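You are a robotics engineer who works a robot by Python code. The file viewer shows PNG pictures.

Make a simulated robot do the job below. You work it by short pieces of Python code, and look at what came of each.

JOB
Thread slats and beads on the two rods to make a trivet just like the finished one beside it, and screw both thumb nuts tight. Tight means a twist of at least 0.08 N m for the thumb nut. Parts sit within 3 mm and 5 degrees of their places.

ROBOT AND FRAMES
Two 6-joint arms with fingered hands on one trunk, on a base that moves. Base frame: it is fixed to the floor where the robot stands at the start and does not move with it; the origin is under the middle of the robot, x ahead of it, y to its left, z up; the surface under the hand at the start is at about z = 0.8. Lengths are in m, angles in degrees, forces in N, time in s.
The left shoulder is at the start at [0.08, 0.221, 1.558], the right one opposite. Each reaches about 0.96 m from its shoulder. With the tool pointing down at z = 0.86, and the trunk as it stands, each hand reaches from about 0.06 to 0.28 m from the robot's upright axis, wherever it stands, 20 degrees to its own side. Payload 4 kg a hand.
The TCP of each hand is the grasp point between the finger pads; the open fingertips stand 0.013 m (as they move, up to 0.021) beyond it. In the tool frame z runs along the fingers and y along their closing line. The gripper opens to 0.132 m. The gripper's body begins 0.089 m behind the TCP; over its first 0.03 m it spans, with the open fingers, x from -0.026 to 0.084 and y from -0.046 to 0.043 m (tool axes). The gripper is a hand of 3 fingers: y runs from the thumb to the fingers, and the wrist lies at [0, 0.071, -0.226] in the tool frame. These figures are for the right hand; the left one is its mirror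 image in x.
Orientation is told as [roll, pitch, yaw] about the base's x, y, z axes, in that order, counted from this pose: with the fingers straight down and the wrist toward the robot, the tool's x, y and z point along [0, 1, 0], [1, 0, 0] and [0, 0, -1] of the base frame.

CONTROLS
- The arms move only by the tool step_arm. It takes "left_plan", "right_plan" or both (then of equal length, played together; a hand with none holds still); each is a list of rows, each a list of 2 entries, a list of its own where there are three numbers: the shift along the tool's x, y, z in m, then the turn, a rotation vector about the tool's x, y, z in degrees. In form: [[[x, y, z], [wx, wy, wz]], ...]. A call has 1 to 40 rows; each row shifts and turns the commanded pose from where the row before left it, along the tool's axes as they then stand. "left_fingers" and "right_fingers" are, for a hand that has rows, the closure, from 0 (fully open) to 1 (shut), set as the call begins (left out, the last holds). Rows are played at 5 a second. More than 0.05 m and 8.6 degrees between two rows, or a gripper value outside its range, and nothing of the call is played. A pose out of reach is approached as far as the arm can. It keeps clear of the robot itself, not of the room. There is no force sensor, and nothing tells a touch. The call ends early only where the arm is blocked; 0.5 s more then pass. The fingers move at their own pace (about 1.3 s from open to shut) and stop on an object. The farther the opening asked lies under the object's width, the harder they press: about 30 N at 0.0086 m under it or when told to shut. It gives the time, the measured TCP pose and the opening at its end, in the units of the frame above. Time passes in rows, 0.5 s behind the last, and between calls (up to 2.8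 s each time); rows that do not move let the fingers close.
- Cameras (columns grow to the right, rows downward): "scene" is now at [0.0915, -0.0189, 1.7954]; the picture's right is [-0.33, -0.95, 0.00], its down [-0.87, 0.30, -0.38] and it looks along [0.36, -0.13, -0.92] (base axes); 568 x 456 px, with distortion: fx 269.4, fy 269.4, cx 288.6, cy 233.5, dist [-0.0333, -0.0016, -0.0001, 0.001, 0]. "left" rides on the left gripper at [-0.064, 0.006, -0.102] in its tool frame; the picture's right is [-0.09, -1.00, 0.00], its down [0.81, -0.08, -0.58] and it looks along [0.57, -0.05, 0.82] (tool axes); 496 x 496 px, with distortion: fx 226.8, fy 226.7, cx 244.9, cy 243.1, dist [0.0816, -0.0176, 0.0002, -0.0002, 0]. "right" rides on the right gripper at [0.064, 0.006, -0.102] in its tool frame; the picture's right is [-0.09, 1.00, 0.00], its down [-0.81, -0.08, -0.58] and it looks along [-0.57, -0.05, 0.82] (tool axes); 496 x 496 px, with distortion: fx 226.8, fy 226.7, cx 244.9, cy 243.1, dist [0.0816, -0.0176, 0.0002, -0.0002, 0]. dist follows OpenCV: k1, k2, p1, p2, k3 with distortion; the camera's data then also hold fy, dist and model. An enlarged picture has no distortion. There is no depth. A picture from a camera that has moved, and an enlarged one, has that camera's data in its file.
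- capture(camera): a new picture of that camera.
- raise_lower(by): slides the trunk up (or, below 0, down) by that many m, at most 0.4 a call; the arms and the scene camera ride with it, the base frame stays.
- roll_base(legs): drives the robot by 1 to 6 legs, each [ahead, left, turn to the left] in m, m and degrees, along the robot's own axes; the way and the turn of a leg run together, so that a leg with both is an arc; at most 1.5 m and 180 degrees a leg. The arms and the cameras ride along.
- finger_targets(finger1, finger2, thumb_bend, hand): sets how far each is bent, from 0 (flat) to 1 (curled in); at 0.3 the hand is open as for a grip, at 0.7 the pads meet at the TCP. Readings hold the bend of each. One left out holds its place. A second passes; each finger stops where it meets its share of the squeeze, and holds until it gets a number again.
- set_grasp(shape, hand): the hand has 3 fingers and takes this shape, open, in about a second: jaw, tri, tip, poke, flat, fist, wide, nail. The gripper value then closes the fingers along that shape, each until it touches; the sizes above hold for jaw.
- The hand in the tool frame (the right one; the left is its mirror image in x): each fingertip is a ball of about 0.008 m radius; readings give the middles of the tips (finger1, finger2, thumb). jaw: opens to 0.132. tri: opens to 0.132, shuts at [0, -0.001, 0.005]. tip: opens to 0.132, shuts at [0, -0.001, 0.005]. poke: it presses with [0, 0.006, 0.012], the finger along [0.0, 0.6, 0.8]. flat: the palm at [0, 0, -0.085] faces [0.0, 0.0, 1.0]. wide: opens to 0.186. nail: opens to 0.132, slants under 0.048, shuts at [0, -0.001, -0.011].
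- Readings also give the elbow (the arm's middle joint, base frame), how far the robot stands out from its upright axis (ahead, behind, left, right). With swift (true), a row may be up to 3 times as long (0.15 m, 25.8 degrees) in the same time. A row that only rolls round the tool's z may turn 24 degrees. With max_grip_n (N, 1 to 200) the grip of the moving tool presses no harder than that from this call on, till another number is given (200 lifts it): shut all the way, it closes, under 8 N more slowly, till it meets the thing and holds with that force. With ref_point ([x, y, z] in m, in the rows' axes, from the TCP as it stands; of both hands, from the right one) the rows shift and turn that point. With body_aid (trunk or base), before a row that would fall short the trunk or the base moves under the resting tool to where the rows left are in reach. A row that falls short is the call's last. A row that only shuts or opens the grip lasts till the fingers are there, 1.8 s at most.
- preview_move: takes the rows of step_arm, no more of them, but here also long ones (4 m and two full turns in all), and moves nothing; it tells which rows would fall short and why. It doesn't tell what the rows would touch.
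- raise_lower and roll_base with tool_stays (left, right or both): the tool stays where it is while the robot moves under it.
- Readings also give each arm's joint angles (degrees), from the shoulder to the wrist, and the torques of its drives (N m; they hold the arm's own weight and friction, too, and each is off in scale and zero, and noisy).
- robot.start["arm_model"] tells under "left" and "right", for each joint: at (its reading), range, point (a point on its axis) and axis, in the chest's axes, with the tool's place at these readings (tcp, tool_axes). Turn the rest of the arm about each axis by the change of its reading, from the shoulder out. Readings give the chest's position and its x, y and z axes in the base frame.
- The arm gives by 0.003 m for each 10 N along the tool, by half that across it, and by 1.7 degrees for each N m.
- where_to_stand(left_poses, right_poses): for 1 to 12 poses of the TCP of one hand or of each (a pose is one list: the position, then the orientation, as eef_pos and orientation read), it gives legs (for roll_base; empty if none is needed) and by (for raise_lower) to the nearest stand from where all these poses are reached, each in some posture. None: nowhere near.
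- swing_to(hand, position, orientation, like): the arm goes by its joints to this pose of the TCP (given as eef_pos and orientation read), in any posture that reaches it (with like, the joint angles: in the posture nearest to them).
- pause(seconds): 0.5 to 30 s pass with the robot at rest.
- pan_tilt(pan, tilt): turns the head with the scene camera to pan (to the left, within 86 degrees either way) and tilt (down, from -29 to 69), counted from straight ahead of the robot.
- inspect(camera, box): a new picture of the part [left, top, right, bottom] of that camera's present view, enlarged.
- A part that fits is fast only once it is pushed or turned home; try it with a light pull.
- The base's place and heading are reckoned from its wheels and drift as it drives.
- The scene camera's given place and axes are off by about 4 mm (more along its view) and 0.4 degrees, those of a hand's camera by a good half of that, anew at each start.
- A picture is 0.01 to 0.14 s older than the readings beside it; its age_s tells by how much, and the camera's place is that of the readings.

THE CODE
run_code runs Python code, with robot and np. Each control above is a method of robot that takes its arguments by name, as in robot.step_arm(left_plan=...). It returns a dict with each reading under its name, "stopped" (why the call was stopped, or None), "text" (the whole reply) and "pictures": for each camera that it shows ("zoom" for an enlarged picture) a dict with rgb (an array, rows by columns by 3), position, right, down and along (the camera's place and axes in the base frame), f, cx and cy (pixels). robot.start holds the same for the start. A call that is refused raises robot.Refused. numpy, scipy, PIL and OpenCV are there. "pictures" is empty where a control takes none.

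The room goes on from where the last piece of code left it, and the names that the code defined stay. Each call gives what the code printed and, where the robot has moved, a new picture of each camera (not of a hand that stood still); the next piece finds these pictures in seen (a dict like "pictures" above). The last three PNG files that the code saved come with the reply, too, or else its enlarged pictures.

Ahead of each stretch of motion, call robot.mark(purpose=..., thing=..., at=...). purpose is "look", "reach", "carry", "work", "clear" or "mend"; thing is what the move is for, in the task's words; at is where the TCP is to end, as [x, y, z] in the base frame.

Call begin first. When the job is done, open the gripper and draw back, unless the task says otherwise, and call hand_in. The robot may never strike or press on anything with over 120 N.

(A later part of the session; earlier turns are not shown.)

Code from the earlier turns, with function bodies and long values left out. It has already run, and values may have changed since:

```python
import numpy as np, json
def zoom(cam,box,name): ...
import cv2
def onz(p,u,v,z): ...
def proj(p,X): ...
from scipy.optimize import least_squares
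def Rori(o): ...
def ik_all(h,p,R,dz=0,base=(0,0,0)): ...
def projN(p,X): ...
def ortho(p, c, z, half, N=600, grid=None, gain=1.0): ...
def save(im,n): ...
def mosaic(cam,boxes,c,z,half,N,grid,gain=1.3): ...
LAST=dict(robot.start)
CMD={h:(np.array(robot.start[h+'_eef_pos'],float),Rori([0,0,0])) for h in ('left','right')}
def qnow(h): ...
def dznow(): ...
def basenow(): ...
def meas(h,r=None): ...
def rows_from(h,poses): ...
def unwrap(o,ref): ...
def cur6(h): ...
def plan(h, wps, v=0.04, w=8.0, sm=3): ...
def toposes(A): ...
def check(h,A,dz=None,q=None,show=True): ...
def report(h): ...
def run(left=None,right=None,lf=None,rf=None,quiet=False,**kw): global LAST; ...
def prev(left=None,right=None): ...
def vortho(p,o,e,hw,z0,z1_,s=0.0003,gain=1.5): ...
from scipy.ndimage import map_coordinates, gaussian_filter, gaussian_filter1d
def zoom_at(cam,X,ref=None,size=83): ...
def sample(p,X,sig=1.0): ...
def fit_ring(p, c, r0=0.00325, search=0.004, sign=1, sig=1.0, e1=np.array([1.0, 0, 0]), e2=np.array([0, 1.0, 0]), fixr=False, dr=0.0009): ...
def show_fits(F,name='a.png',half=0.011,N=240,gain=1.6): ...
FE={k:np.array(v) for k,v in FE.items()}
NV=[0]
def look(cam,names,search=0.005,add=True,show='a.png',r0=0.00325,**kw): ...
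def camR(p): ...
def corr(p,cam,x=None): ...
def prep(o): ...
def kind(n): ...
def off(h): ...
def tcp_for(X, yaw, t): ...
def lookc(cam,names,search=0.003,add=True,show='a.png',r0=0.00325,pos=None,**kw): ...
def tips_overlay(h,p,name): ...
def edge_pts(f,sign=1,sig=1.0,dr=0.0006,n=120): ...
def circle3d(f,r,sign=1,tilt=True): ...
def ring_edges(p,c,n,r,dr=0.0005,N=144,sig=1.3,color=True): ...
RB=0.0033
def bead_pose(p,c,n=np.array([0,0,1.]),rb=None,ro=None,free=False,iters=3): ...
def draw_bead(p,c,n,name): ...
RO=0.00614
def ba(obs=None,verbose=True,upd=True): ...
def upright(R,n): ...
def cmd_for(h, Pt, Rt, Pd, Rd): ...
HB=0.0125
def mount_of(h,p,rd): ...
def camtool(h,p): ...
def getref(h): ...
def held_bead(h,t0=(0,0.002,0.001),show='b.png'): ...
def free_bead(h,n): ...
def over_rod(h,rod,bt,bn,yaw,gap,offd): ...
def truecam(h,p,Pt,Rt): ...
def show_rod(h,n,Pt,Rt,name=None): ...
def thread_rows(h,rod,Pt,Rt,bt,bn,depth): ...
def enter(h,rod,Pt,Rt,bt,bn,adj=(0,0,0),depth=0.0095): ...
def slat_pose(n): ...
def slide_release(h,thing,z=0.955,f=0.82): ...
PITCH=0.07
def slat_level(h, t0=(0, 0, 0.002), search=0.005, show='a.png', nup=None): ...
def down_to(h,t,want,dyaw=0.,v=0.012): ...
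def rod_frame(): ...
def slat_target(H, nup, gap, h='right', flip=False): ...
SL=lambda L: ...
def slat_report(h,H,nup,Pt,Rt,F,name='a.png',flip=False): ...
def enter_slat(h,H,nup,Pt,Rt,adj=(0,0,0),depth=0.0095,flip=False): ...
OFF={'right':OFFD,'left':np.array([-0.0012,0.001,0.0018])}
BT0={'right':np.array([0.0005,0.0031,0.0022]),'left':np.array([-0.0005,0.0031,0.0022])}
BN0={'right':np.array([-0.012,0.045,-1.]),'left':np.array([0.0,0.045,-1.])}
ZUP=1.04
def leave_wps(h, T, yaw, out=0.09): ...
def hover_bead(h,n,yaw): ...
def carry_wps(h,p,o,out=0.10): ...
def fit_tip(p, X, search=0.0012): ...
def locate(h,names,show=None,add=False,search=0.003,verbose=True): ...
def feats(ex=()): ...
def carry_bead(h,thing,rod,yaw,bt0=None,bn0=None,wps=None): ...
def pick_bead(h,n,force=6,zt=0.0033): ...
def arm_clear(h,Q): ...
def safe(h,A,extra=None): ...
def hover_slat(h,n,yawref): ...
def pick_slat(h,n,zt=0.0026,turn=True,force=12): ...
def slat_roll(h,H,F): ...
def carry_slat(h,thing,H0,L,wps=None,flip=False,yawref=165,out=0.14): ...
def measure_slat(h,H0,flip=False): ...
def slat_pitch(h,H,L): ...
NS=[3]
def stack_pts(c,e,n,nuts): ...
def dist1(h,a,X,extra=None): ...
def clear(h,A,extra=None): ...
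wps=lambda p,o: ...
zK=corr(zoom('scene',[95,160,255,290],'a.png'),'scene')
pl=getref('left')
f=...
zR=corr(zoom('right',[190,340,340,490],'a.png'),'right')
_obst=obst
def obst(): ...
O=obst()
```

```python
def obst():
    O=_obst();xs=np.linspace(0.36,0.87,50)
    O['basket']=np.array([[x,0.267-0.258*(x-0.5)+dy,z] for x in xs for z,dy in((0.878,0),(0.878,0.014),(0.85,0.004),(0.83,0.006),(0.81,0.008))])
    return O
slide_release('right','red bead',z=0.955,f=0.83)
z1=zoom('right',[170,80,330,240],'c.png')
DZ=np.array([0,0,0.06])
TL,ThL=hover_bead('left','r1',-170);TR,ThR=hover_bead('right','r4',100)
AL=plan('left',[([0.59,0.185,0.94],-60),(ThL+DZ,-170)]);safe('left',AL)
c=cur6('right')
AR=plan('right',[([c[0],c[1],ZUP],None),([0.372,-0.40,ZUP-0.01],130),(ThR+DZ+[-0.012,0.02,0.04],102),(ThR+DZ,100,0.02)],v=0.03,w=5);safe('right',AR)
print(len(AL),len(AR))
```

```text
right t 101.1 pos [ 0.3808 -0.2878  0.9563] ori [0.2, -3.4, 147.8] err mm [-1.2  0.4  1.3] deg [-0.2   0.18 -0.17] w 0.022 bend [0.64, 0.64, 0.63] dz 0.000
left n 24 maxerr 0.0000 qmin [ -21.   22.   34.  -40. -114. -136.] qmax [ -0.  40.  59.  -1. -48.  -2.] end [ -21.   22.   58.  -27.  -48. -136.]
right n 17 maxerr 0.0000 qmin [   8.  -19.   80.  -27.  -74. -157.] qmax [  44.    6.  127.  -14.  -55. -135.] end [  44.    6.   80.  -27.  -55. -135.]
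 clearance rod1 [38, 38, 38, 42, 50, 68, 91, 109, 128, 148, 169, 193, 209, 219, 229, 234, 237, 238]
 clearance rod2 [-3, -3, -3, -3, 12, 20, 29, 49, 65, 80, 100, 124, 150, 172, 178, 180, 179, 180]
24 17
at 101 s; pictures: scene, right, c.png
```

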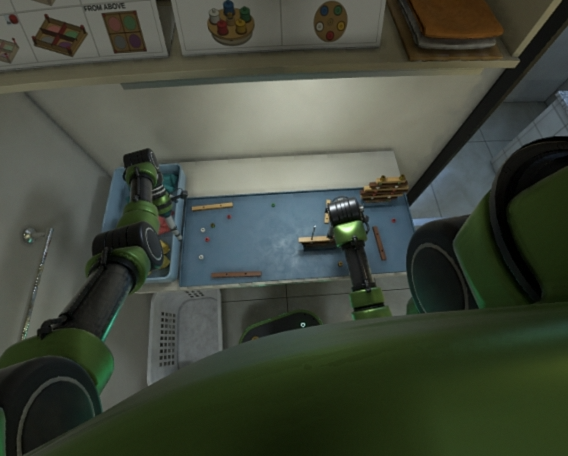

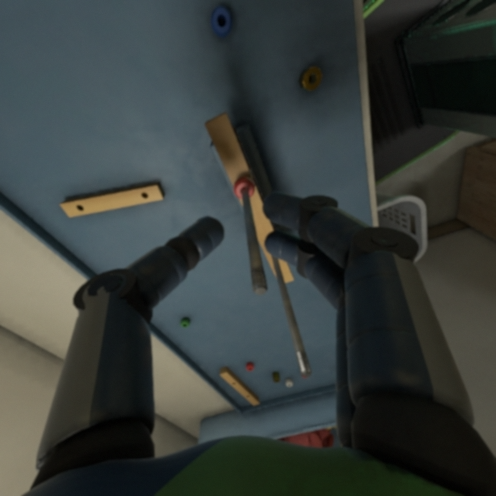

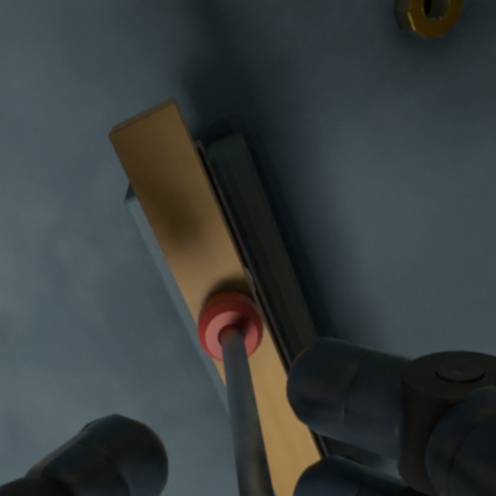

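```python
robot.mark(purpose='reach',thing='red beads',at=TL.tolist())
r=run(left=AL,right=AR,lf=0.83)
print(LAST['left_joint angles'],LAST['right_joint angles'])
def trunk(by,**kw):
    global LAST
    z0=dznow();r=robot.raise_lower(by=by,**kw);LAST=r
    for h in CMD:
        if kw.get('tool_stays') not in(h,'both'):CMD[h]=(CMD[h][0]+[0,0,by],CMD[h][1])
        report(h)
    print(r['stopped'])
assert not r['stopped'] and meas('left')[0][2]>0.895 and meas('right')[0][2]>0.895
trunk(-0.06)
Pt,Rt=locate('left',feats(),add=True,search=0.004,show='a.png')
t=free_bead('left','r1')
```

```text
left t 107.2 pos [0.6184 0.0489 0.9047] ori [0.0, 0.3, -170.0] err mm [-1.6 -0.3  2. ] deg [ 0.05 -0.3  -0.  ] w 0.0232 bend [0.64, 0.64, 0.63] dz 0.000
right t 107.2 pos [ 0.3872 -0.5798  0.9041] ori [0.0, -0.1, 100.1] err mm [-3.2  0.5  1.4] deg [0.1  0.02 0.1 ] w 0.0225 bend [0.64, 0.63, 0.63] dz 0.000
[-21.6, 20.9, 0.0, 60.2, -26.9, -48.5, -136.4] [44.7, 5.3, 0.0, 81.6, -26.5, -55.5, -135.7]
left t 108.6 pos [0.6197 0.0496 0.8455] ori [0.0, 0.2, -170.0] err mm [-0.3  0.4  2.8] deg [ 0.03 -0.2   0.  ] w 0.0232 bend [0.64, 0.64, 0.63] dz -0.059
right t 108.6 pos [ 0.3876 -0.5788  0.8452] ori [-0.1, -0.1, 100.1] err mm [-2.8  1.5  2.5] deg [ 0.12 -0.08  0.1 ] w 0.0225 bend [0.64, 0.63, 0.63] dz -0.059
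None
  rod2 seen minus map mm [ 0.9 -0.6] r 2.010 res 1.00 n 0
true-cmd mm [-0.1   0.36  1.87] deg [ 0.15 -0.18 -0.02] W [ 2.   0.6 -0.5] cost 3.2 used ['g3', 'r1', 'A1', 'A2'] bad ['E1', 'E2', 'r4', 'rod2']
r1 in tool mm [-1.07  3.9  24.32] q 1.00
at 109 s; pictures: scene, right, left, a.png, b.png
```

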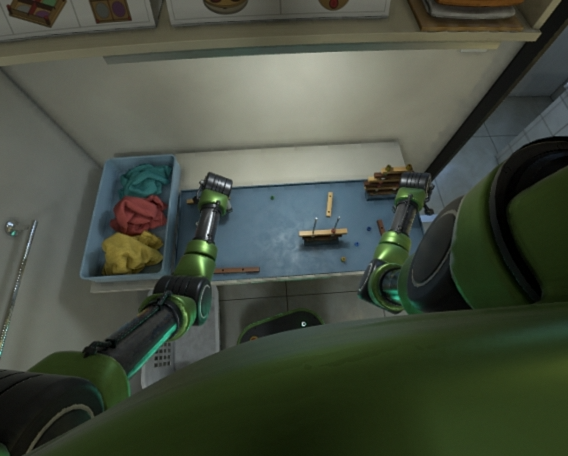

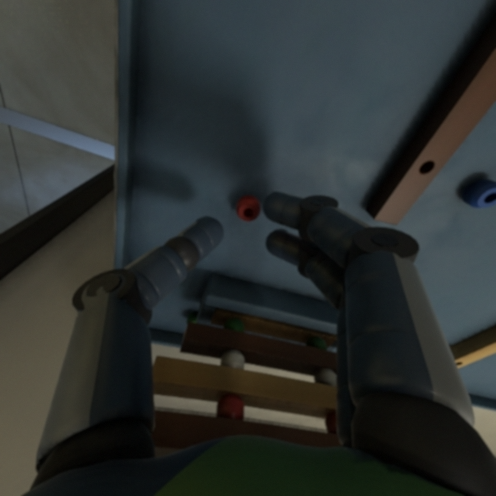

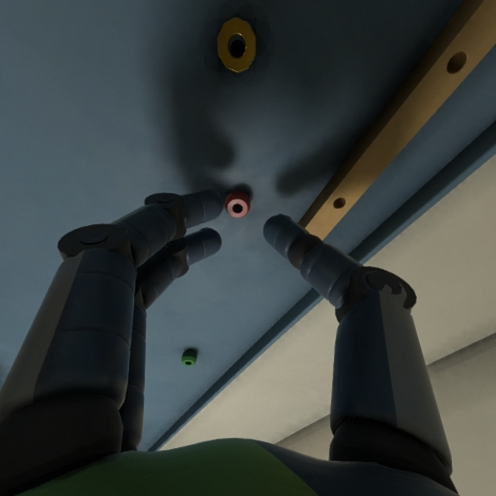

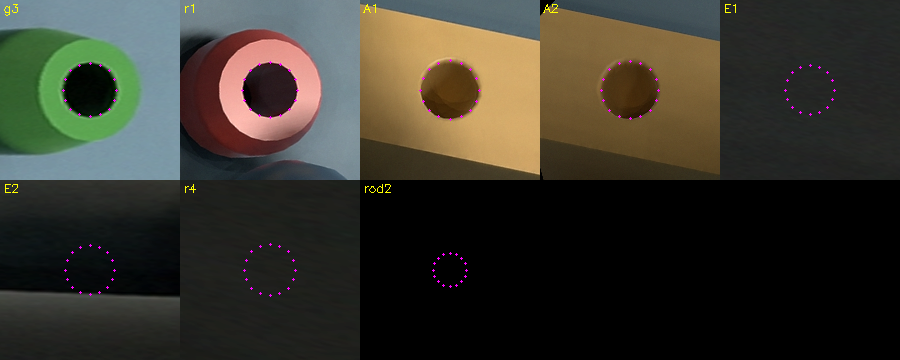

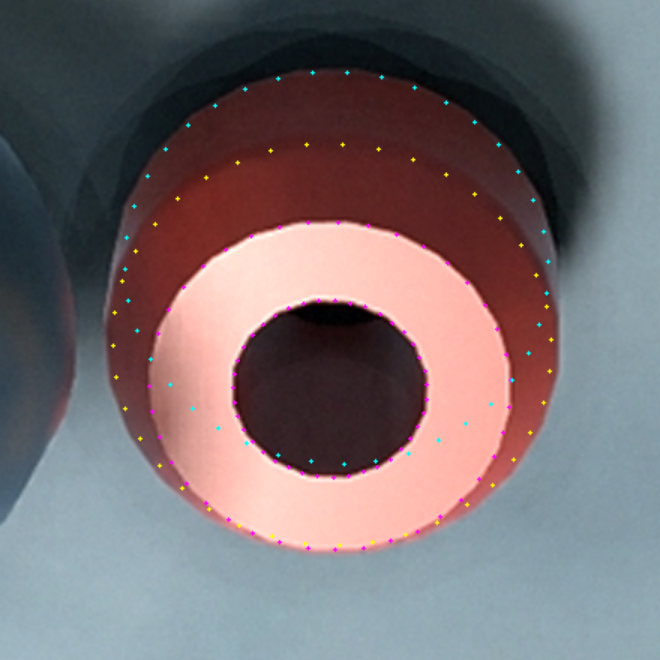

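```python
Pt,Rt=locate('right',['r4','F2','b2'],add=True,search=0.004)
F=lookc('scene',['g3','E1','E2','b1','b2','B1'],show=None);v=NV[0]
F2=lookc('scene',['rod1','rod2'],r0=0.002,sign=-1,search=0.003,show=None)
for f_ in F2:f_['view']=v
ba();print(FE['rod1'],FE['rod2'],FE['r4'])
def tips_img(h):
    p=corr(robot.inspect(camera=h,box=[175,160,315,300])['pictures']['zoom'],h);P,R=camtool(h,p);im=np.clip(p['rgb']*1.8,0,255).astype('u1')
    for t in([0.012,0.0192,0.0052],[-0.012,0.0192,0.0052],[0,-0.0205,0.0043]):
        X=P+R@np.array(t);d=X-p['position'];d/=np.linalg.norm(d);a=np.cross(d,[0,0,1.]);a/=np.linalg.norm(a);b=np.cross(d,a)
        for th in np.linspace(0,6.283,40):
            u=proj(p,X+0.008*(a*np.cos(th)+b*np.sin(th)));cv2.circle(im,(int(round(u[0])),int(round(u[1]))),1,(255,0,255),-1)
    return im
save(cv2.resize(np.hstack([tips_img('right')[40:420],tips_img('left')[40:420,::-1]]),None,fx=1.5,fy=1.5),'a.png')
zg=corr(zoom('right',[150,275,233,358],'b.png'),'right')
```

```text
true-cmd mm [-2.24  0.46  2.18] deg [0.25 0.   0.19] W [0.4 1.1 0.5] cost 1.4 used ['r4', 'F2'] bad []
scene g3 [ 0.6104 -0.136   0.8197] d [-0.16  0.29] r 3.043 res 0.10 n 72 
scene E1 [ 0.4794 -0.321   0.8204] d [0.05 0.15] r 3.295 res 0.08 n 72 
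scene E2 [ 0.5419 -0.3525  0.8204] d [ 0.01 -0.05] r 3.314 res 0.07 n 72 
scene b1 [ 0.3268 -0.3709  0.8197] d [-0.12  0.3 ] r 3.060 res 0.07 n 72 
scene b2 [ 0.369  -0.4391  0.8197] d [-0.1   0.14] r 3.115 res 0.06 n 72 
scene B1 [0.366  0.047  0.8204] d [0.04 0.05] r 3.390 res 0.07 n 72 
scene rod1 [ 0.3947 -0.2181  0.9986] d [-0.1   0.08] r 2.029 res 0.06 n 72 
scene rod2 [ 0.3768 -0.2856  0.9986] d [-0.3   0.33] r 1.893 res 0.08 n 72 
cost 23.1 n 152
left [ 1.27 -0.09  0.55] [ 0.02 -0.01  0.04] sd [0.81 0.89 1.02] [0.09 0.1  0.09]
right [ 0.89 -1.35 -1.26] [-0.07  0.07  0.16] sd [0.56 0.81 0.98] [0.04 0.06 0.07]
scene [ 1.75 -2.32 -0.38] [-0.24  0.18 -0.41] sd [1.05 1.06 1.61] [0.05 0.05 0.07]
{'bead': np.float64(0.8199), 'rod': np.float64(0.9988), 'slat': np.float64(0.8207)} [0.0012 0.0012 0.0012] rodr 0.001995548071067893 pitch 0.06996380546629258
big []
 view 19 right [-0.15 -0.06 -0.27] [ 0.02 -0.01 -0.02]
 view 20 right [-0.85  0.5   0.  ] [ 0.03 -0.05 -0.06]
 view 21 right [ 0.67 -0.84  0.29] [-0.02 -0.06  0.02]
 view 23 right [-0.01 -0.05  0.5 ] [ 0.01  0.04 -0.03]
 view 24 right [ 0.15  0.03 -0.54] [ 0.04  0.07 -0.02]
 view 25 left [ 0.66  0.12 -0.31] [ 0.01 -0.    0.  ]
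 view 26 right [0.4  0.77 0.4 ] [ 0.   -0.01  0.03]
 view 27 scene [ 0.04 -0.05  0.07] [-0.  0.  0.]
[ 0.3944 -0.2184  0.9988] [ 0.3768 -0.286   0.9988] [ 0.3881 -0.577   0.8199]
at 109 s; pictures: a.png, b.png
```

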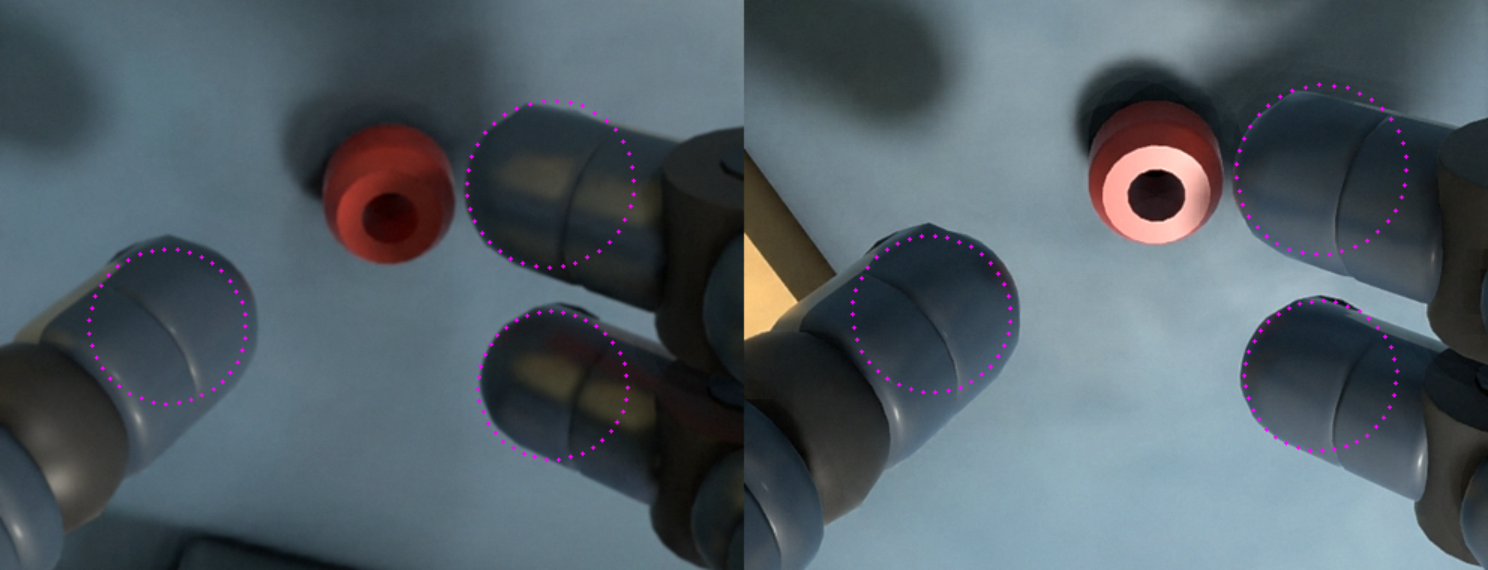

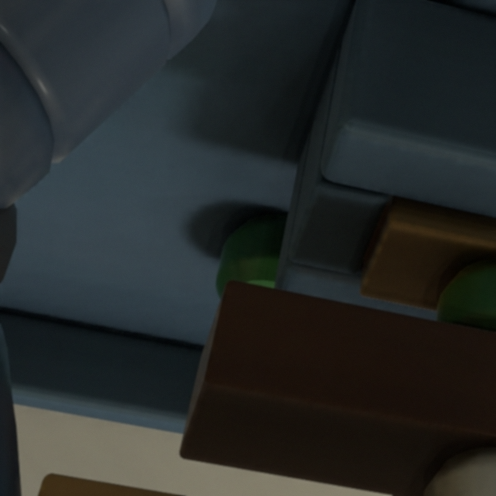

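```python
OFF['left']=np.array([-0.0012,0.0003,0.002]);BT0['left']=np.array([-0.0002,0.003,0.0024]);BN0['left']=np.array([0.005,0.035,-1.])
robot.mark(purpose='reach',thing='red bead',at=TL.tolist())
bt,bn=pick_bead('left','r1',zt=0.0025)
```

```text
r1 in tool mm [-1.2   3.13 24.5 ] q 1.00
r1 in tool mm [-1.45  2.87  1.8 ] q 1.00
left t 111.2 pos [0.6183 0.0488 0.8226] ori [0.0, 0.2, -170.0] err mm [-1.1 -1.2  1.9] deg [ 0.03 -0.2  -0.  ] w 0.0076 bend [0.69, 0.68, 0.68] dz -0.059
[0.35, 17.16, 0.17, 6.77, -0.36, 0.39, 0.04] [0.74, 17.78, 0.62, 7.18, -0.25, 0.38, 0.11] [[-0.0119, 0.0112, 0.0054], [0.0114, 0.0107, 0.0056], [-0.0002, -0.0113, 0.0029]]
bead top in tool mm [-0.36  3.25  1.12] lean(tool x,y) deg [0.6 3.5] sd z 0.02 q 0.94
at 111 s; pictures: scene, left, b.png
```

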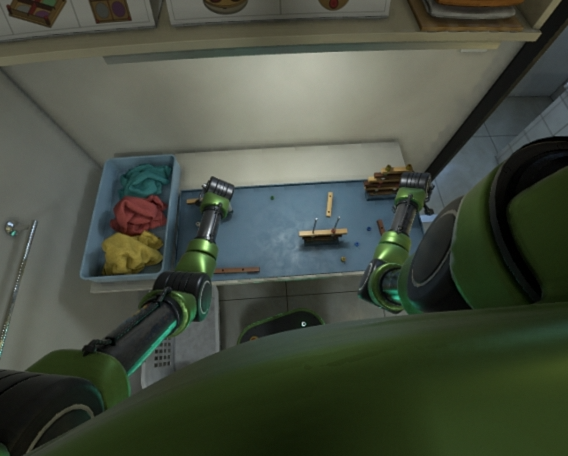

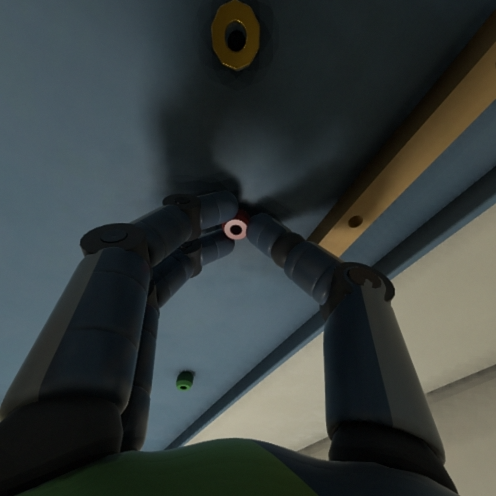

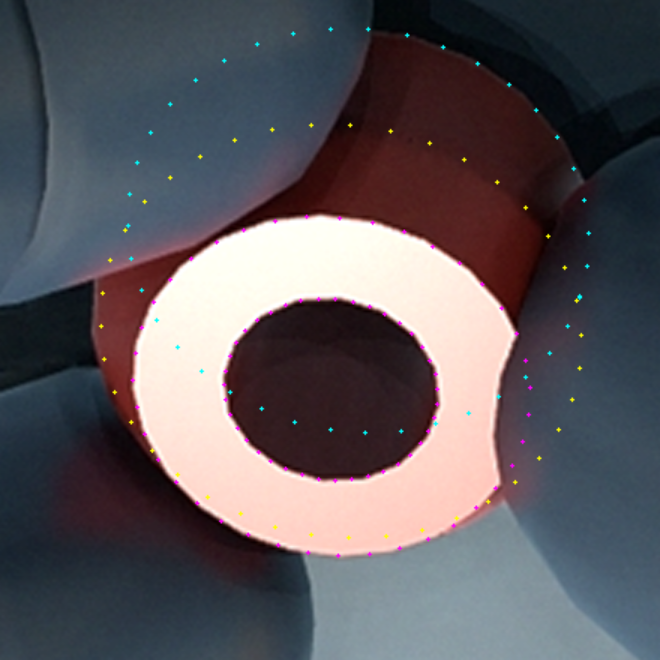

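```python
BT0['left']=np.array([-0.0004,0.0033,0.0016]);BN0['left']=np.array([0.01,0.055,-1.])
Pt,Rt,bt,bn=carry_bead('left','red bead','rod1',-185,wps=lambda p,o:carry_wps('left',p,o,out=0.13))
```

```text
left n 18 maxerr 0.0000 qmin [ -59.   16.   53.  -29.  -89. -141.] qmax [ -21.   23.   97.  -24.  -44. -130.] end [ -59.   21.   89.  -29.  -86. -130.]
 clearance rod1 [212, 212, 212, 209, 204, 196, 191, 177, 149, 125, 101, 77, 47, 26, 21, 15, 7, 1, -1]
left t 115.4 pos [ 0.3982 -0.2194  1.018 ] ori [0.6, -3.2, 174.9] err mm [-0.8 -0.1  2.8] deg [-0.02  0.05 -0.08] w 0.0068 bend [0.69, 0.69, 0.68] dz -0.061
  rod2 seen minus map mm [-0.31 -0.67] r 1.986 res 0.02 n 72
true-cmd mm [-0.54 -1.01  2.25] deg [-0.04  0.19 -0.05] W [-0.3  0.2 -0.9] cost 1.6 used ['E1', 'E2', 'F1', 'F2', 'b2', 'rod2'] bad ['r4', 'b1']
bead top in tool mm [13.68 -5.92 20.07] lean(tool x,y) deg [-6.4 20.1] sd z 7.87 q 0.30
bottom minus rod mm [ 11.21 -18.17 -13.35] lean [-17.    8.8]
at 115 s; pictures: scene, left, a.png, b.png
```

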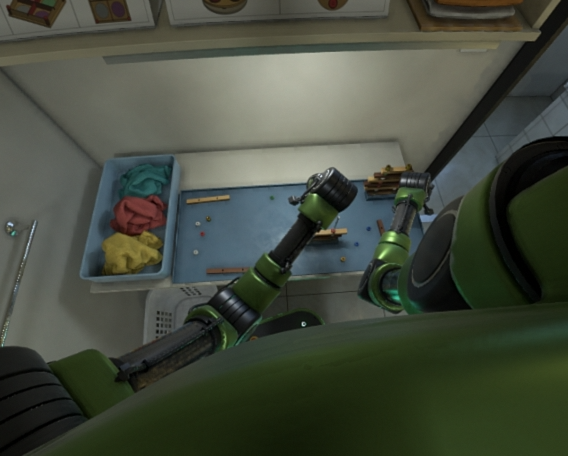

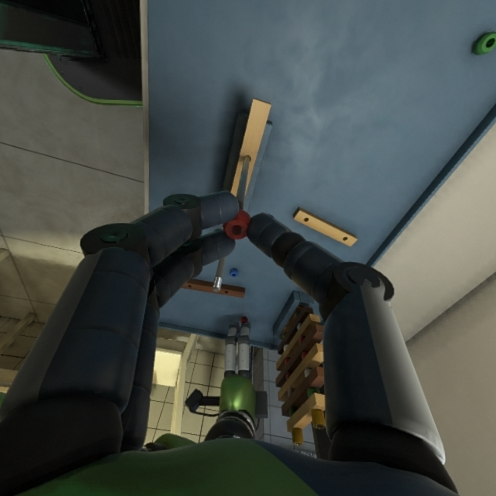

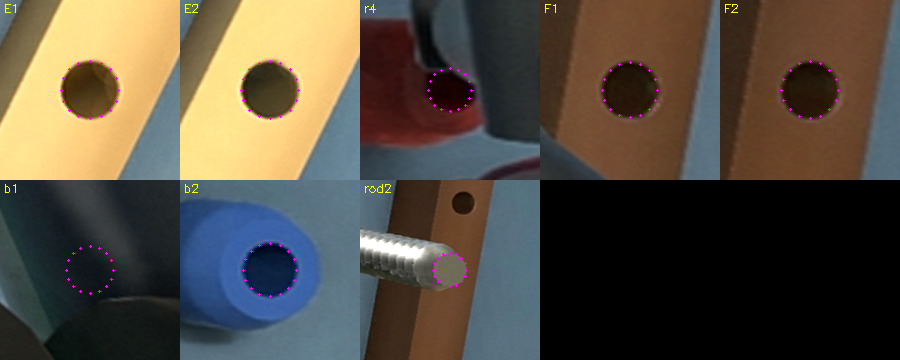

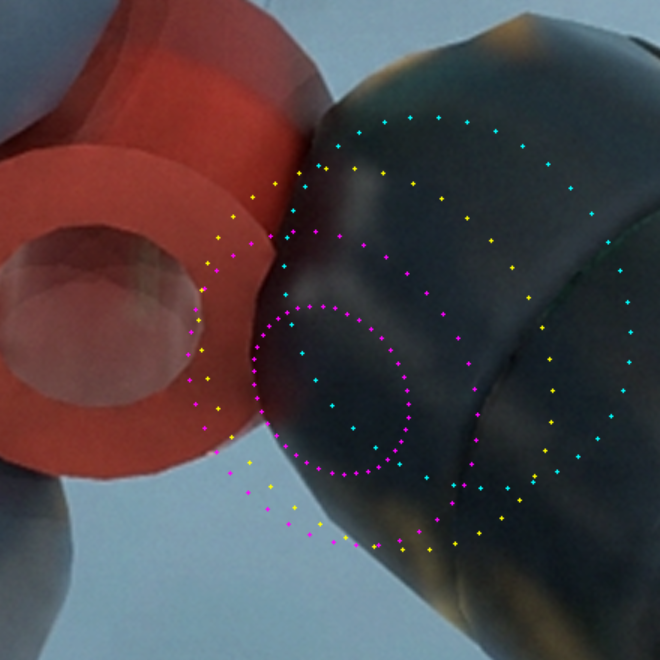

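```python
def held_bead(h,t0=None,show='b.png'):
    t0=BT0[h] if t0 is None else np.array(t0)
    ref=getref(h);P,R=camtool(h,ref);X=P+R@t0;out=[];n=R@(BN0[h]/np.linalg.norm(BN0[h]))
    th=np.linspace(0,2*np.pi,48,endpoint=False);U=np.c_[np.cos(th),np.sin(th),0*th]
    for k in range(3):
        p=corr(zoom_at(h,X,ref,size=83+2*k),h)
        if k==0:
            g=np.arange(-0.004,0.00401,0.0002);G=X+g[:,None,None]*np.array([1.,0,0])+g[None,:,None]*np.array([0,1.,0]);S=0
            for r in(RB,RO):
                d=np.linalg.norm(sample(p,G[:,:,None]+(r-0.00035)*U,1.3)-sample(p,G[:,:,None]+(r+0.00035)*U,1.3),axis=-1);S=S+np.log(d+3).mean(-1)
            i,j=np.unravel_index(S.argmax(),S.shape);X=G[i,j]
        X,n,ro,q=bead_pose(p,X,n,iters=4)
        out.append(np.r_[R.T@(X-P),R.T@n])
    out=np.array(out);m=out.mean(0)
    print('bead top in tool mm',(m[:3]*1000).round(2),'lean(tool x,y) deg',np.degrees(m[3:5]).round(1),'sd z %.2f'%(out[:,2].std()*1000),'q %.2f'%q)
    if show:draw_bead(p,X,n,show)
    return m[:3],m[3:]/np.linalg.norm(m[3:])
ba()
Pt,Rt=locate('left',feats(['rod1']))
bt,bn=held_bead('left');e=Pt+Rt@(bt-HB*bn)-FE['rod1']
print('bottom minus rod mm',(e*1000).round(2),'lean',np.degrees((Rt@bn)[:2]).round(1))
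def rod_overlay(h,rod,Pt,Rt,name='c.png',size=110):
    p=truecam(h,zoom_at(h,FE[rod]-[0,0,0.03],getref(h),size),Pt,Rt);k=2;im=cv2.resize(np.clip(p['rgb']*1.5,0,255).astype('u1'),None,fx=k,fy=k)
    d=FE[rod]-p['position'];s=np.array([d[1],-d[0],0]);s/=np.linalg.norm(s)
    for z in np.arange(0.835+0.025*(NS[0]-1),FE[rod][2],0.006):
        for a in(-0.003,0.003):
            u=(proj(p,np.r_[FE[rod][:2],z]+a*s)+.5)*k;cv2.circle(im,(int(u[0]),int(u[1])),1,(255,0,255),-1)
    for t in np.linspace(0,6.283,24):
        u=(proj(p,np.r_[FE[rod][:2],0.835+0.025*(NS[0]-1)]+0.0037*np.array([np.cos(t),np.sin(t),0]))+.5)*k;cv2.circle(im,(int(u[0]),int(u[1])),1,(0,255,255),-1)
    save(im,name)
rod_overlay('left','rod1',Pt,Rt)
```

```text
cost 24.2 n 158
left [ 1.3  -0.27  0.59] [-0.02 -0.06  0.02] sd [0.69 0.83 0.98] [0.07 0.08 0.08]
right [ 0.87 -1.29 -1.38] [-0.07  0.07  0.16] sd [0.54 0.8  0.97] [0.04 0.06 0.07]
scene [ 1.98 -2.46 -0.62] [-0.24  0.17 -0.41] sd [1.01 1.01 1.57] [0.05 0.05 0.07]
{'bead': np.float64(0.82), 'rod': np.float64(0.999), 'slat': np.float64(0.8208)} [0.0012 0.0011 0.0012] rodr 0.0019938764335130604 pitch 0.06996921134836111
big []
 view 20 right [-0.86  0.48 -0.01] [ 0.03 -0.05 -0.06]
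 view 21 right [ 0.68 -0.83  0.35] [-0.02 -0.05  0.02]
 view 23 right [-0.01 -0.07  0.51] [ 0.01  0.04 -0.03]
 view 24 right [ 0.18  0.04 -0.48] [ 0.03  0.08 -0.02]
 view 25 left [ 0.79  0.08 -0.05] [ 0.04 -0.02  0.01]
 view 26 right [0.45 0.76 0.38] [ 0.01 -0.01  0.03]
 view 27 scene [ 0.04 -0.05  0.07] [-0.  0.  0.]
 view 29 left [-0.19  0.18 -0.66] [-0.05  0.05 -0.02]
  rod2 seen minus map mm [-0.14 -0.35] r 1.984 res 0.02 n 72
true-cmd mm [-0.48 -1.12  2.55] deg [ 0.01  0.14 -0.03] W [-0.3  0.1 -0.6] cost 0.6 used ['E1', 'E2', 'F1', 'F2', 'b2', 'rod2'] bad ['r4', 'b1']
bead top in tool mm [-0.55  2.85  0.83] lean(tool x,y) deg [1.2 1.4] sd z 0.08 q 0.81
bottom minus rod mm [ 0.82 -1.08  5.6 ] lean [ 1.8 -0.8]
at 115 s; pictures: b.png, c.png
```

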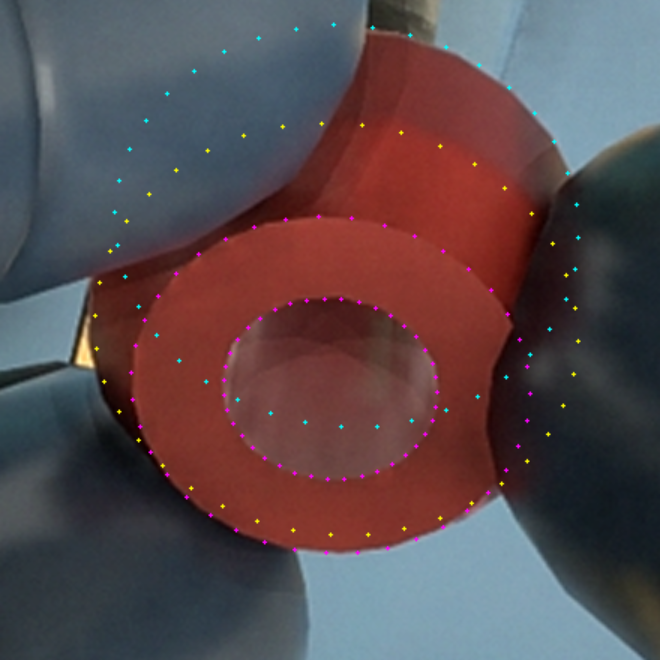

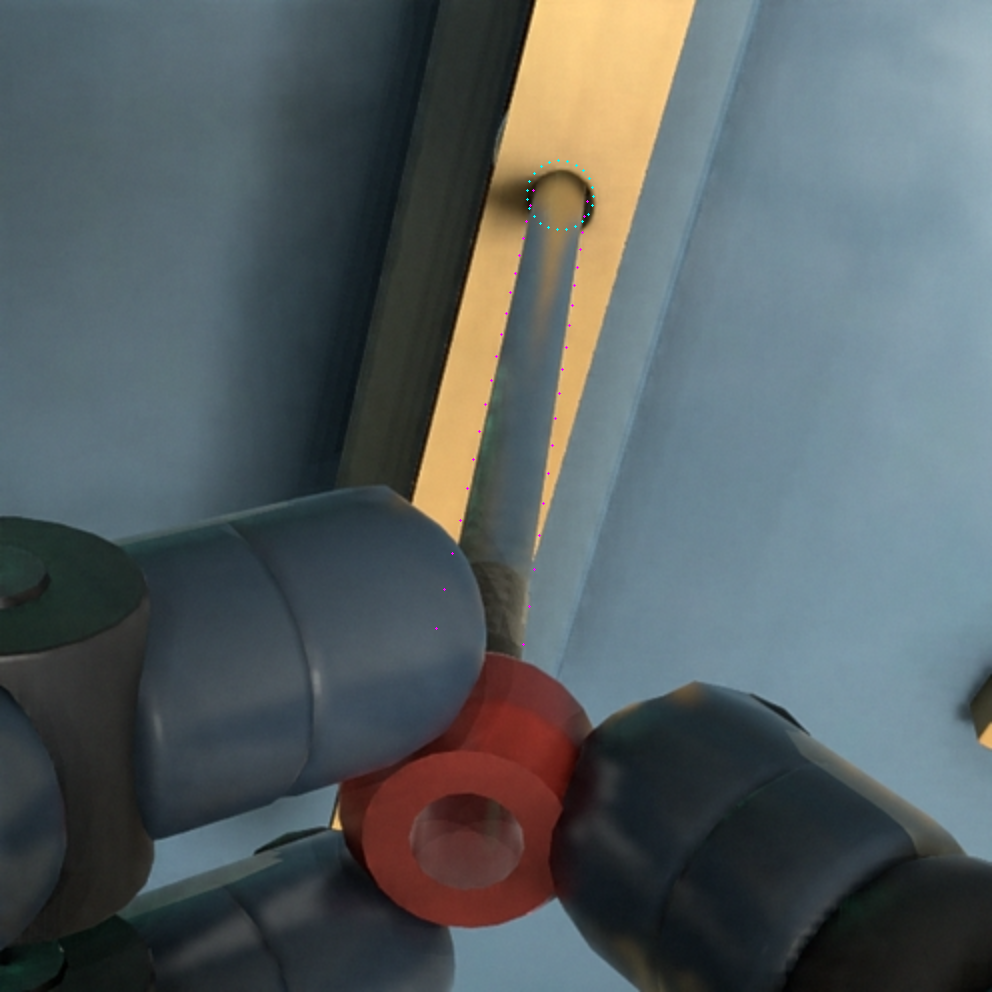

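```python
enter('left','rod1',Pt,Rt,bt,bn)
```

```text
left t 117.2 pos [ 0.3948 -0.2182  1.0024] ori [1.0, -1.3, 175.0] err mm [-2.9 -0.1  2.2] deg [ 0.2  -0.01  0.04] w 0.0068 bend [0.69, 0.69, 0.68] dz -0.061
[0.42, 15.53, 0.36, 7.45, -0.33, 0.39, 0.04]
at 117 s; pictures: scene, left, b.png
```

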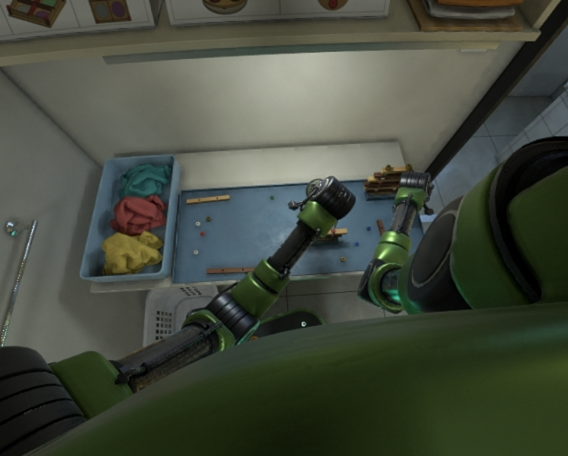

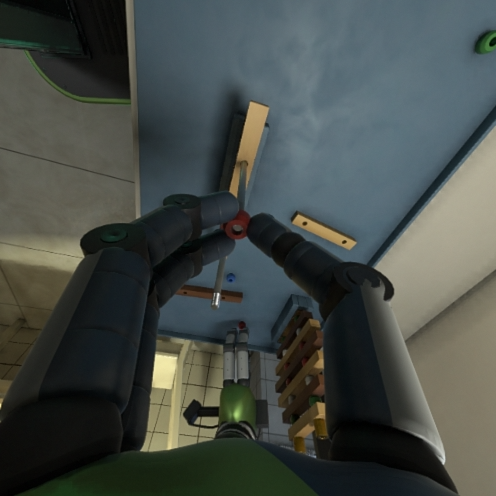

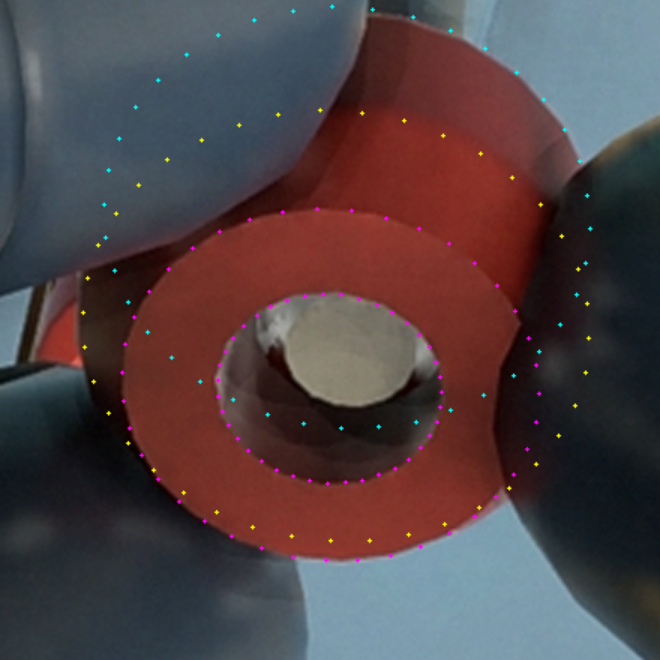

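```python
slide_release('left','red bead',z=0.955,f=0.8)
z1=zoom('left',[160,90,320,250],'c.png')
T,Th,yaw=hover_slat('left','B',-190);print(T,yaw)
robot.mark(purpose='reach',thing='long dark slat',at=T.tolist())
A=plan('left',leave_wps('left',Th,yaw,out=0.11));safe('left',A)
r=run(left=A)
H0=pick_slat('left','B',zt=0.002)
```

```text
left t 119.8 pos [ 0.397  -0.2187  0.957 ] ori [1.0, -1.3, 175.0] err mm [-0.7 -0.6  2. ] deg [ 0.2  -0.01  0.04] w 0.0274 bend [0.62, 0.62, 0.62] dz -0.061
[0.375  0.0804 0.8234] -196.17954481864882
left n 16 maxerr 0.0000 qmin [ -59.  -18.   84.  -31.  -89. -164.] qmax [ -28.   19.  117.  -10.  -47. -126.] end [ -28.  -18.  104.  -10.  -47. -164.]
 clearance rod1 [-3, -3, -3, -3, 17, 37, 70, 104, 133, 159, 181, 200, 216, 230, 238, 238, 238]
left t 123.5 pos [0.3754 0.0772 0.8452] ori [-0.2, -0.1, 163.9] err mm [-0.8 -2.9  1.8] deg [0.22 0.04 0.08] w 0.0276 bend [0.62, 0.62, 0.62] dz -0.060
holes in tool mm [34.07  1.31 24.3 ] [-35.93   1.2   24.44] ang 0.08 r [3.577 3.556] res [0.03, 0.06]
holes in tool mm [34.96 -0.52  2.55] [-35.04  -0.61   2.71] ang 0.07 r [3.576 3.535] res [0.03, 0.06]
left t 126.3 pos [0.375  0.0792 0.8236] ori [-0.2, -0.1, 163.9] err mm [ 0.  -2.3  2.6] deg [0.22 0.04 0.16] w 0.0134 bend [0.66, 0.66, 0.66] dz -0.060
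[0.83, 4.08, 0.37, 7.49, -0.25, 0.58, 0.08] [1.1, 4.24, 0.17, 7.54, -0.14, 0.44, -0.01] [[-0.0124, 0.0145, 0.0052], [0.0117, 0.014, 0.0049], [-0.0003, -0.0147, 0.0024]]
holes in tool mm [34.93  0.56  1.86] [-35.07   0.49   2.03] ang 0.06 r [3.594 3.534] res [0.06, 0.06]
at 126 s; pictures: scene, left, c.png, a.png
```

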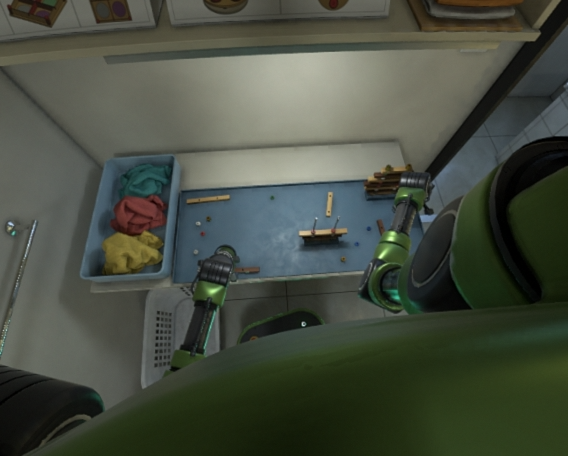

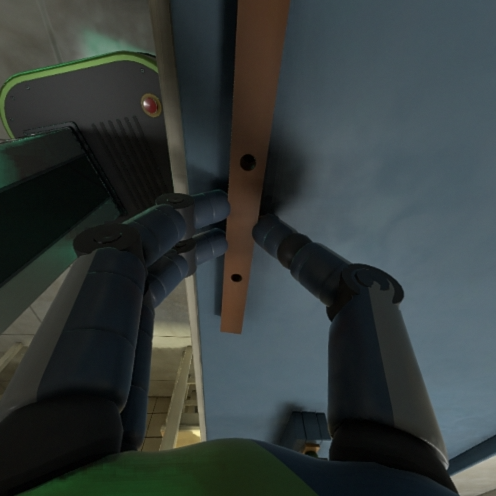

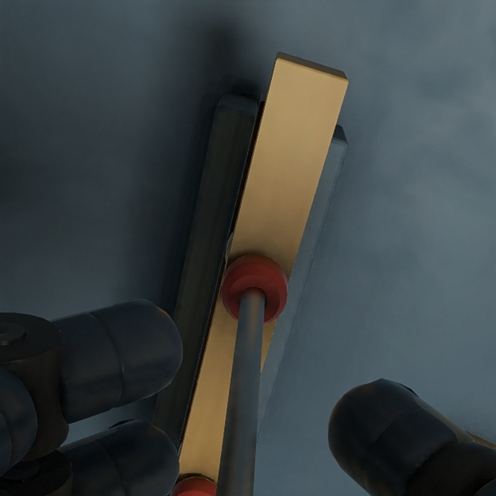

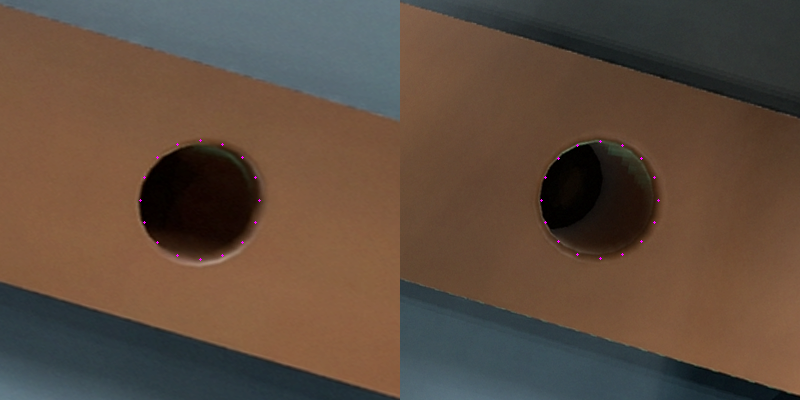

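```python
def slat_ends(h,H,L):
    ref=getref(h);P,R=camtool(h,ref);o=ref['position'];A_,B_=P+R@H[0],P+R@H[1];ex=(A_-B_)/PITCH;m=(A_+B_)/2;ey=np.cross(R[:,2],ex);E={}
    for s in(1,-1):
        X=m+s*L/2*ex;u,v=proj(ref,X)
        if not(6<v<490):continue
        p=corr(zoom_at(h,X,ref),h);ss=np.arange(-0.005,0.005,0.00002)
        pts=X+ss[:,None,None]*ex+np.linspace(-0.005,0.005,11)[None,:,None]*ey
        I=sample(p,pts).mean(1);g=np.linalg.norm(gaussian_filter1d(I,5,axis=0,order=1,mode='nearest'),axis=1);E[s]=X+ss[g.argmax()]*ex
    return E,{s:float(abs((X-m)@ex)) for s,X in E.items()},(P,R,o,A_,B_)
def slat_pitch2(h,H,L,half0):
    E,half,(P,R,o,A_,B_)=slat_ends(h,H,L);U=lambda X:(X-o)/np.linalg.norm(X-o)
    def res(x):
        a,b=o+x[0]*U(A_),o+x[1]*U(B_);e=(a-b)/np.linalg.norm(a-b);mm=(a+b)/2
        return np.concatenate([[3*(np.linalg.norm(a-b)-PITCH)]]+[np.cross(mm+s*half0[s]*e-o,U(E[s])) for s in E if s in half0])*1000
    s=least_squares(res,[np.linalg.norm(A_-o),np.linalg.norm(B_-o)]);H2=np.array([R.T@(o+s.x[i]*U(X)-P) for i,X in enumerate((A_,B_))])
    print('ends',half,half0,'holes',(H2*1000).round(2).tolist(),'pitch deg %.2f'%np.degrees((H2[0][2]-H2[1][2])/PITCH))
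    return H2
half0=slat_ends('left',H0,0.184)[1];print(half0)
Pt,Rt,H,nup=carry_slat('left','long dark slat',H0,0.184,yawref=-195,out=0.17)
H2=slat_pitch2('left',H,0.184,half0)
z1=zoom('left',[120,0,360,345],'b.png')
```

```text
{1: 0.09200000000000011}
left n 19 maxerr 0.0000 qmin [ -62.  -18.   86.  -28.  -87. -164.] qmax [ -28.   23.  122.  -10.  -44. -135.] end [ -62.   23.   86.  -28.  -82. -135.]
 clearance rod1 [209, 209, 208, 203, 191, 171, 149, 126, 103, 79, 53, 34, 27, 23, 21, 20, 14, 6, 1, -1]
 clearance rod2 [274, 274, 273, 268, 256, 236, 213, 190, 166, 140, 111, 79, 48, 25, 21, 20, 14, 6, 1, -1]
left t 130.6 pos [ 0.3877 -0.254   1.0187] ori [0.1, -1.3, 165.3] err mm [ 0.4 -1.2  1.8] deg [-0.19  0.21 -0.12] w 0.0137 bend [0.67, 0.67, 0.66] dz -0.061
true-cmd mm [-0.93 -1.42  2.48] deg [-0.17  0.23 -0.11] W [ 0.6 -0.5 -0.8] cost 1.4 used ['E1', 'E2', 'F1', 'b2'] bad ['r4', 'F2', 'b1']
holes in tool mm [34.53  0.2   1.4 ] [-35.47  -0.01   1.57] ang 0.18 r [3.51  3.697] res [0.05, 0.03]
moved in grip mm [[-0.4, -0.36, -0.46], [-0.4, -0.5, -0.46]]
hole bottom offset mm 0.15 -0.65 score 10.3
rod2 hole bottom minus tip mm [ 1.01 -1.56  6.57]
rod1 hole bottom minus tip mm [ 1.29 -1.56  6.29]
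ends {1: 0.09179999999999995} {1: 0.09200000000000011} holes [[34.45, 0.21, 1.32], [-35.55, -0.0, 1.29]] pitch deg 0.02
at 131 s; pictures: scene, left, a.png, b.png
```

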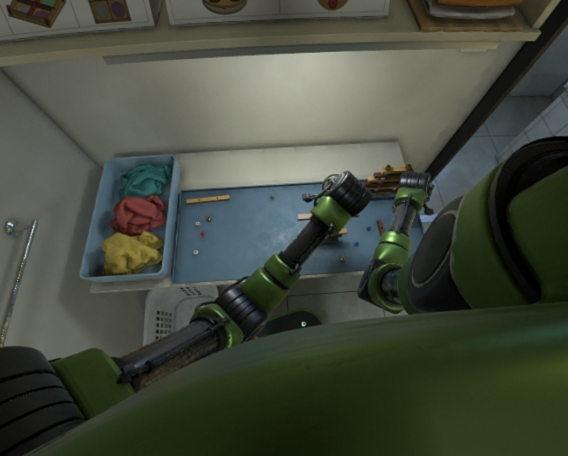

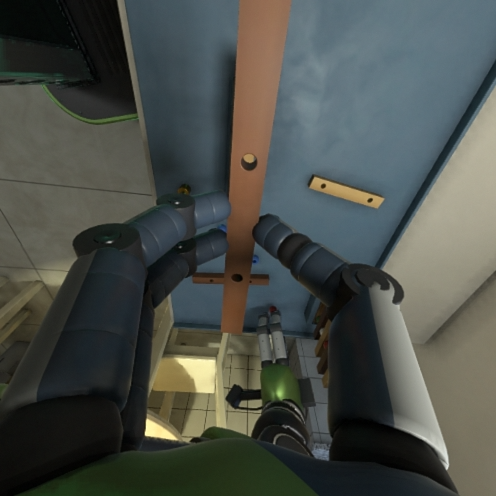

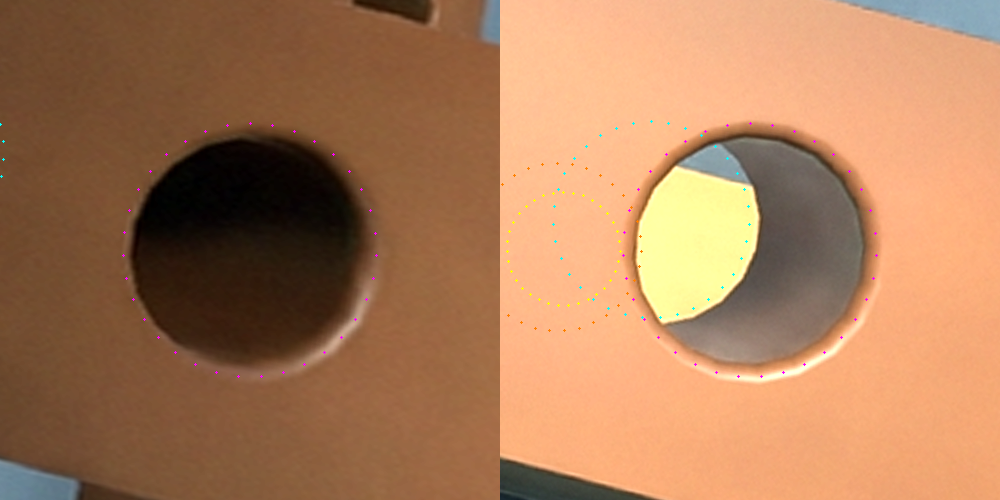

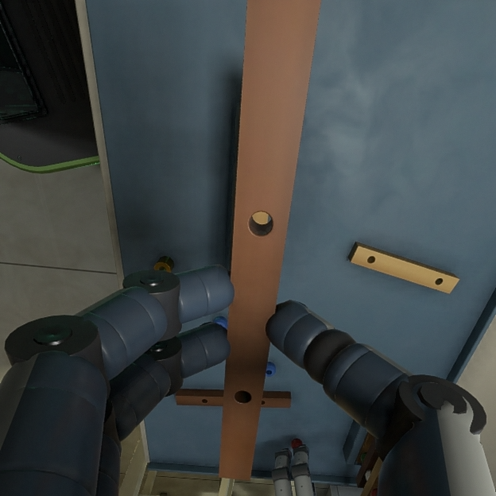

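```python
Pd,Rd=slat_target(H2,nup,0.002);p,o=cmd_for('left',Pt,Rt,Pd,Rd)
run(left=plan('left',[(p,o,0.002)],w=2,sm=2))
Pt,Rt,H,nup=measure_slat('left',H2)
```

```text
left t 131.7 pos [ 0.3848 -0.2512  1.0159] ori [-0.1, -2.7, 165.7] err mm [-1.8  0.2  3.6] deg [-0.16 -0.16  0.06] w 0.0137 bend [0.67, 0.67, 0.66] dz -0.061
true-cmd mm [-1.01 -0.58  2.95] deg [-0.13 -0.09  0.01] W [-1.1 -0.1 -0. ] cost 1.3 used ['E1', 'E2', 'F1', 'F2', 'b2'] bad ['r4', 'b1']
holes in tool mm [34.61  0.19  1.47] [-35.39  -0.03   1.44] ang 0.18 r [3.509 3.629] res [0.03, 0.03]
moved in grip mm [[0.16, -0.02, 0.15], [0.16, -0.03, 0.15]]
hole bottom offset mm 0.05 -0.65 score 11.3
rod2 hole bottom minus tip mm [0.01 0.64 2.24]
rod1 hole bottom minus tip mm [-0.08  0.74  2.39]
at 132 s; pictures: scene, left, a.png
```

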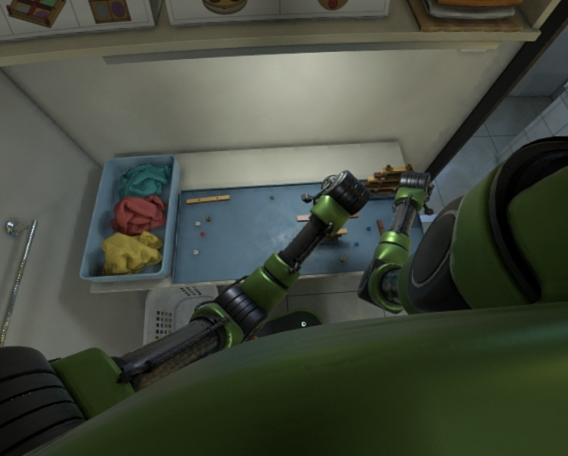

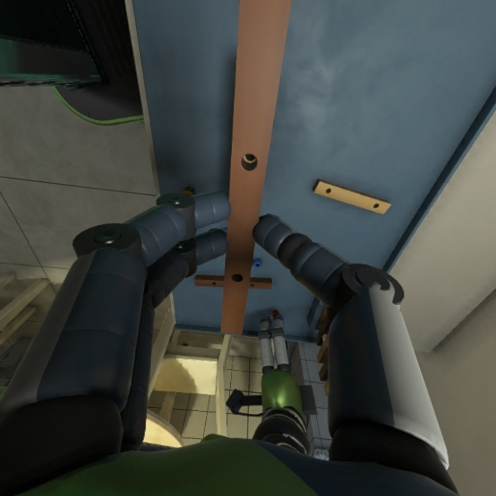

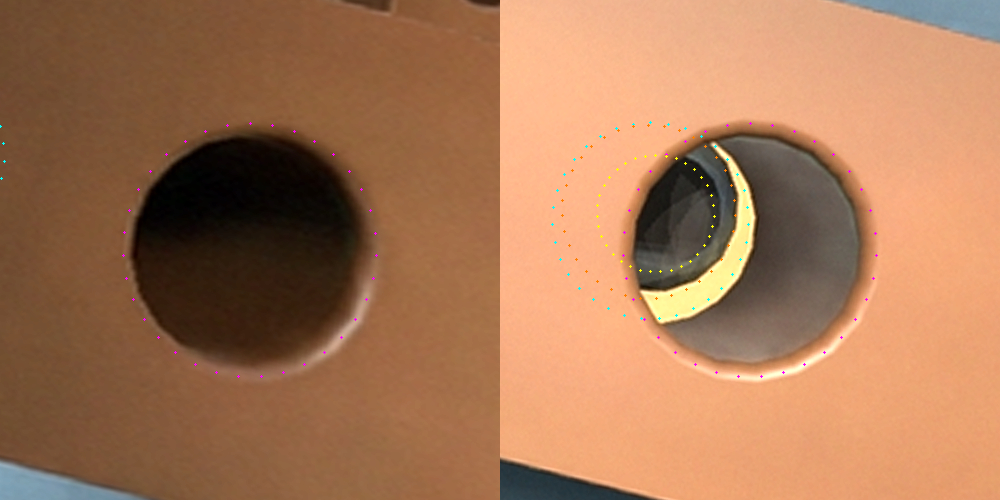

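```python
enter_slat('left',H,nup,Pt,Rt,adj=np.array([0,0.0003,0]))
```

```text
left t 133.2 pos [ 0.3866 -0.2526  1.0017] ori [-0.2, -3.3, 165.5] err mm [-0.1 -0.8  1.2] deg [ 0.13  0.08 -0.05] w 0.0137 bend [0.67, 0.67, 0.66] dz -0.061
[0.52, 17.27, -0.11, 7.71, -0.38, 0.35, 0.04]
at 133 s; pictures: scene, left, a.png
```

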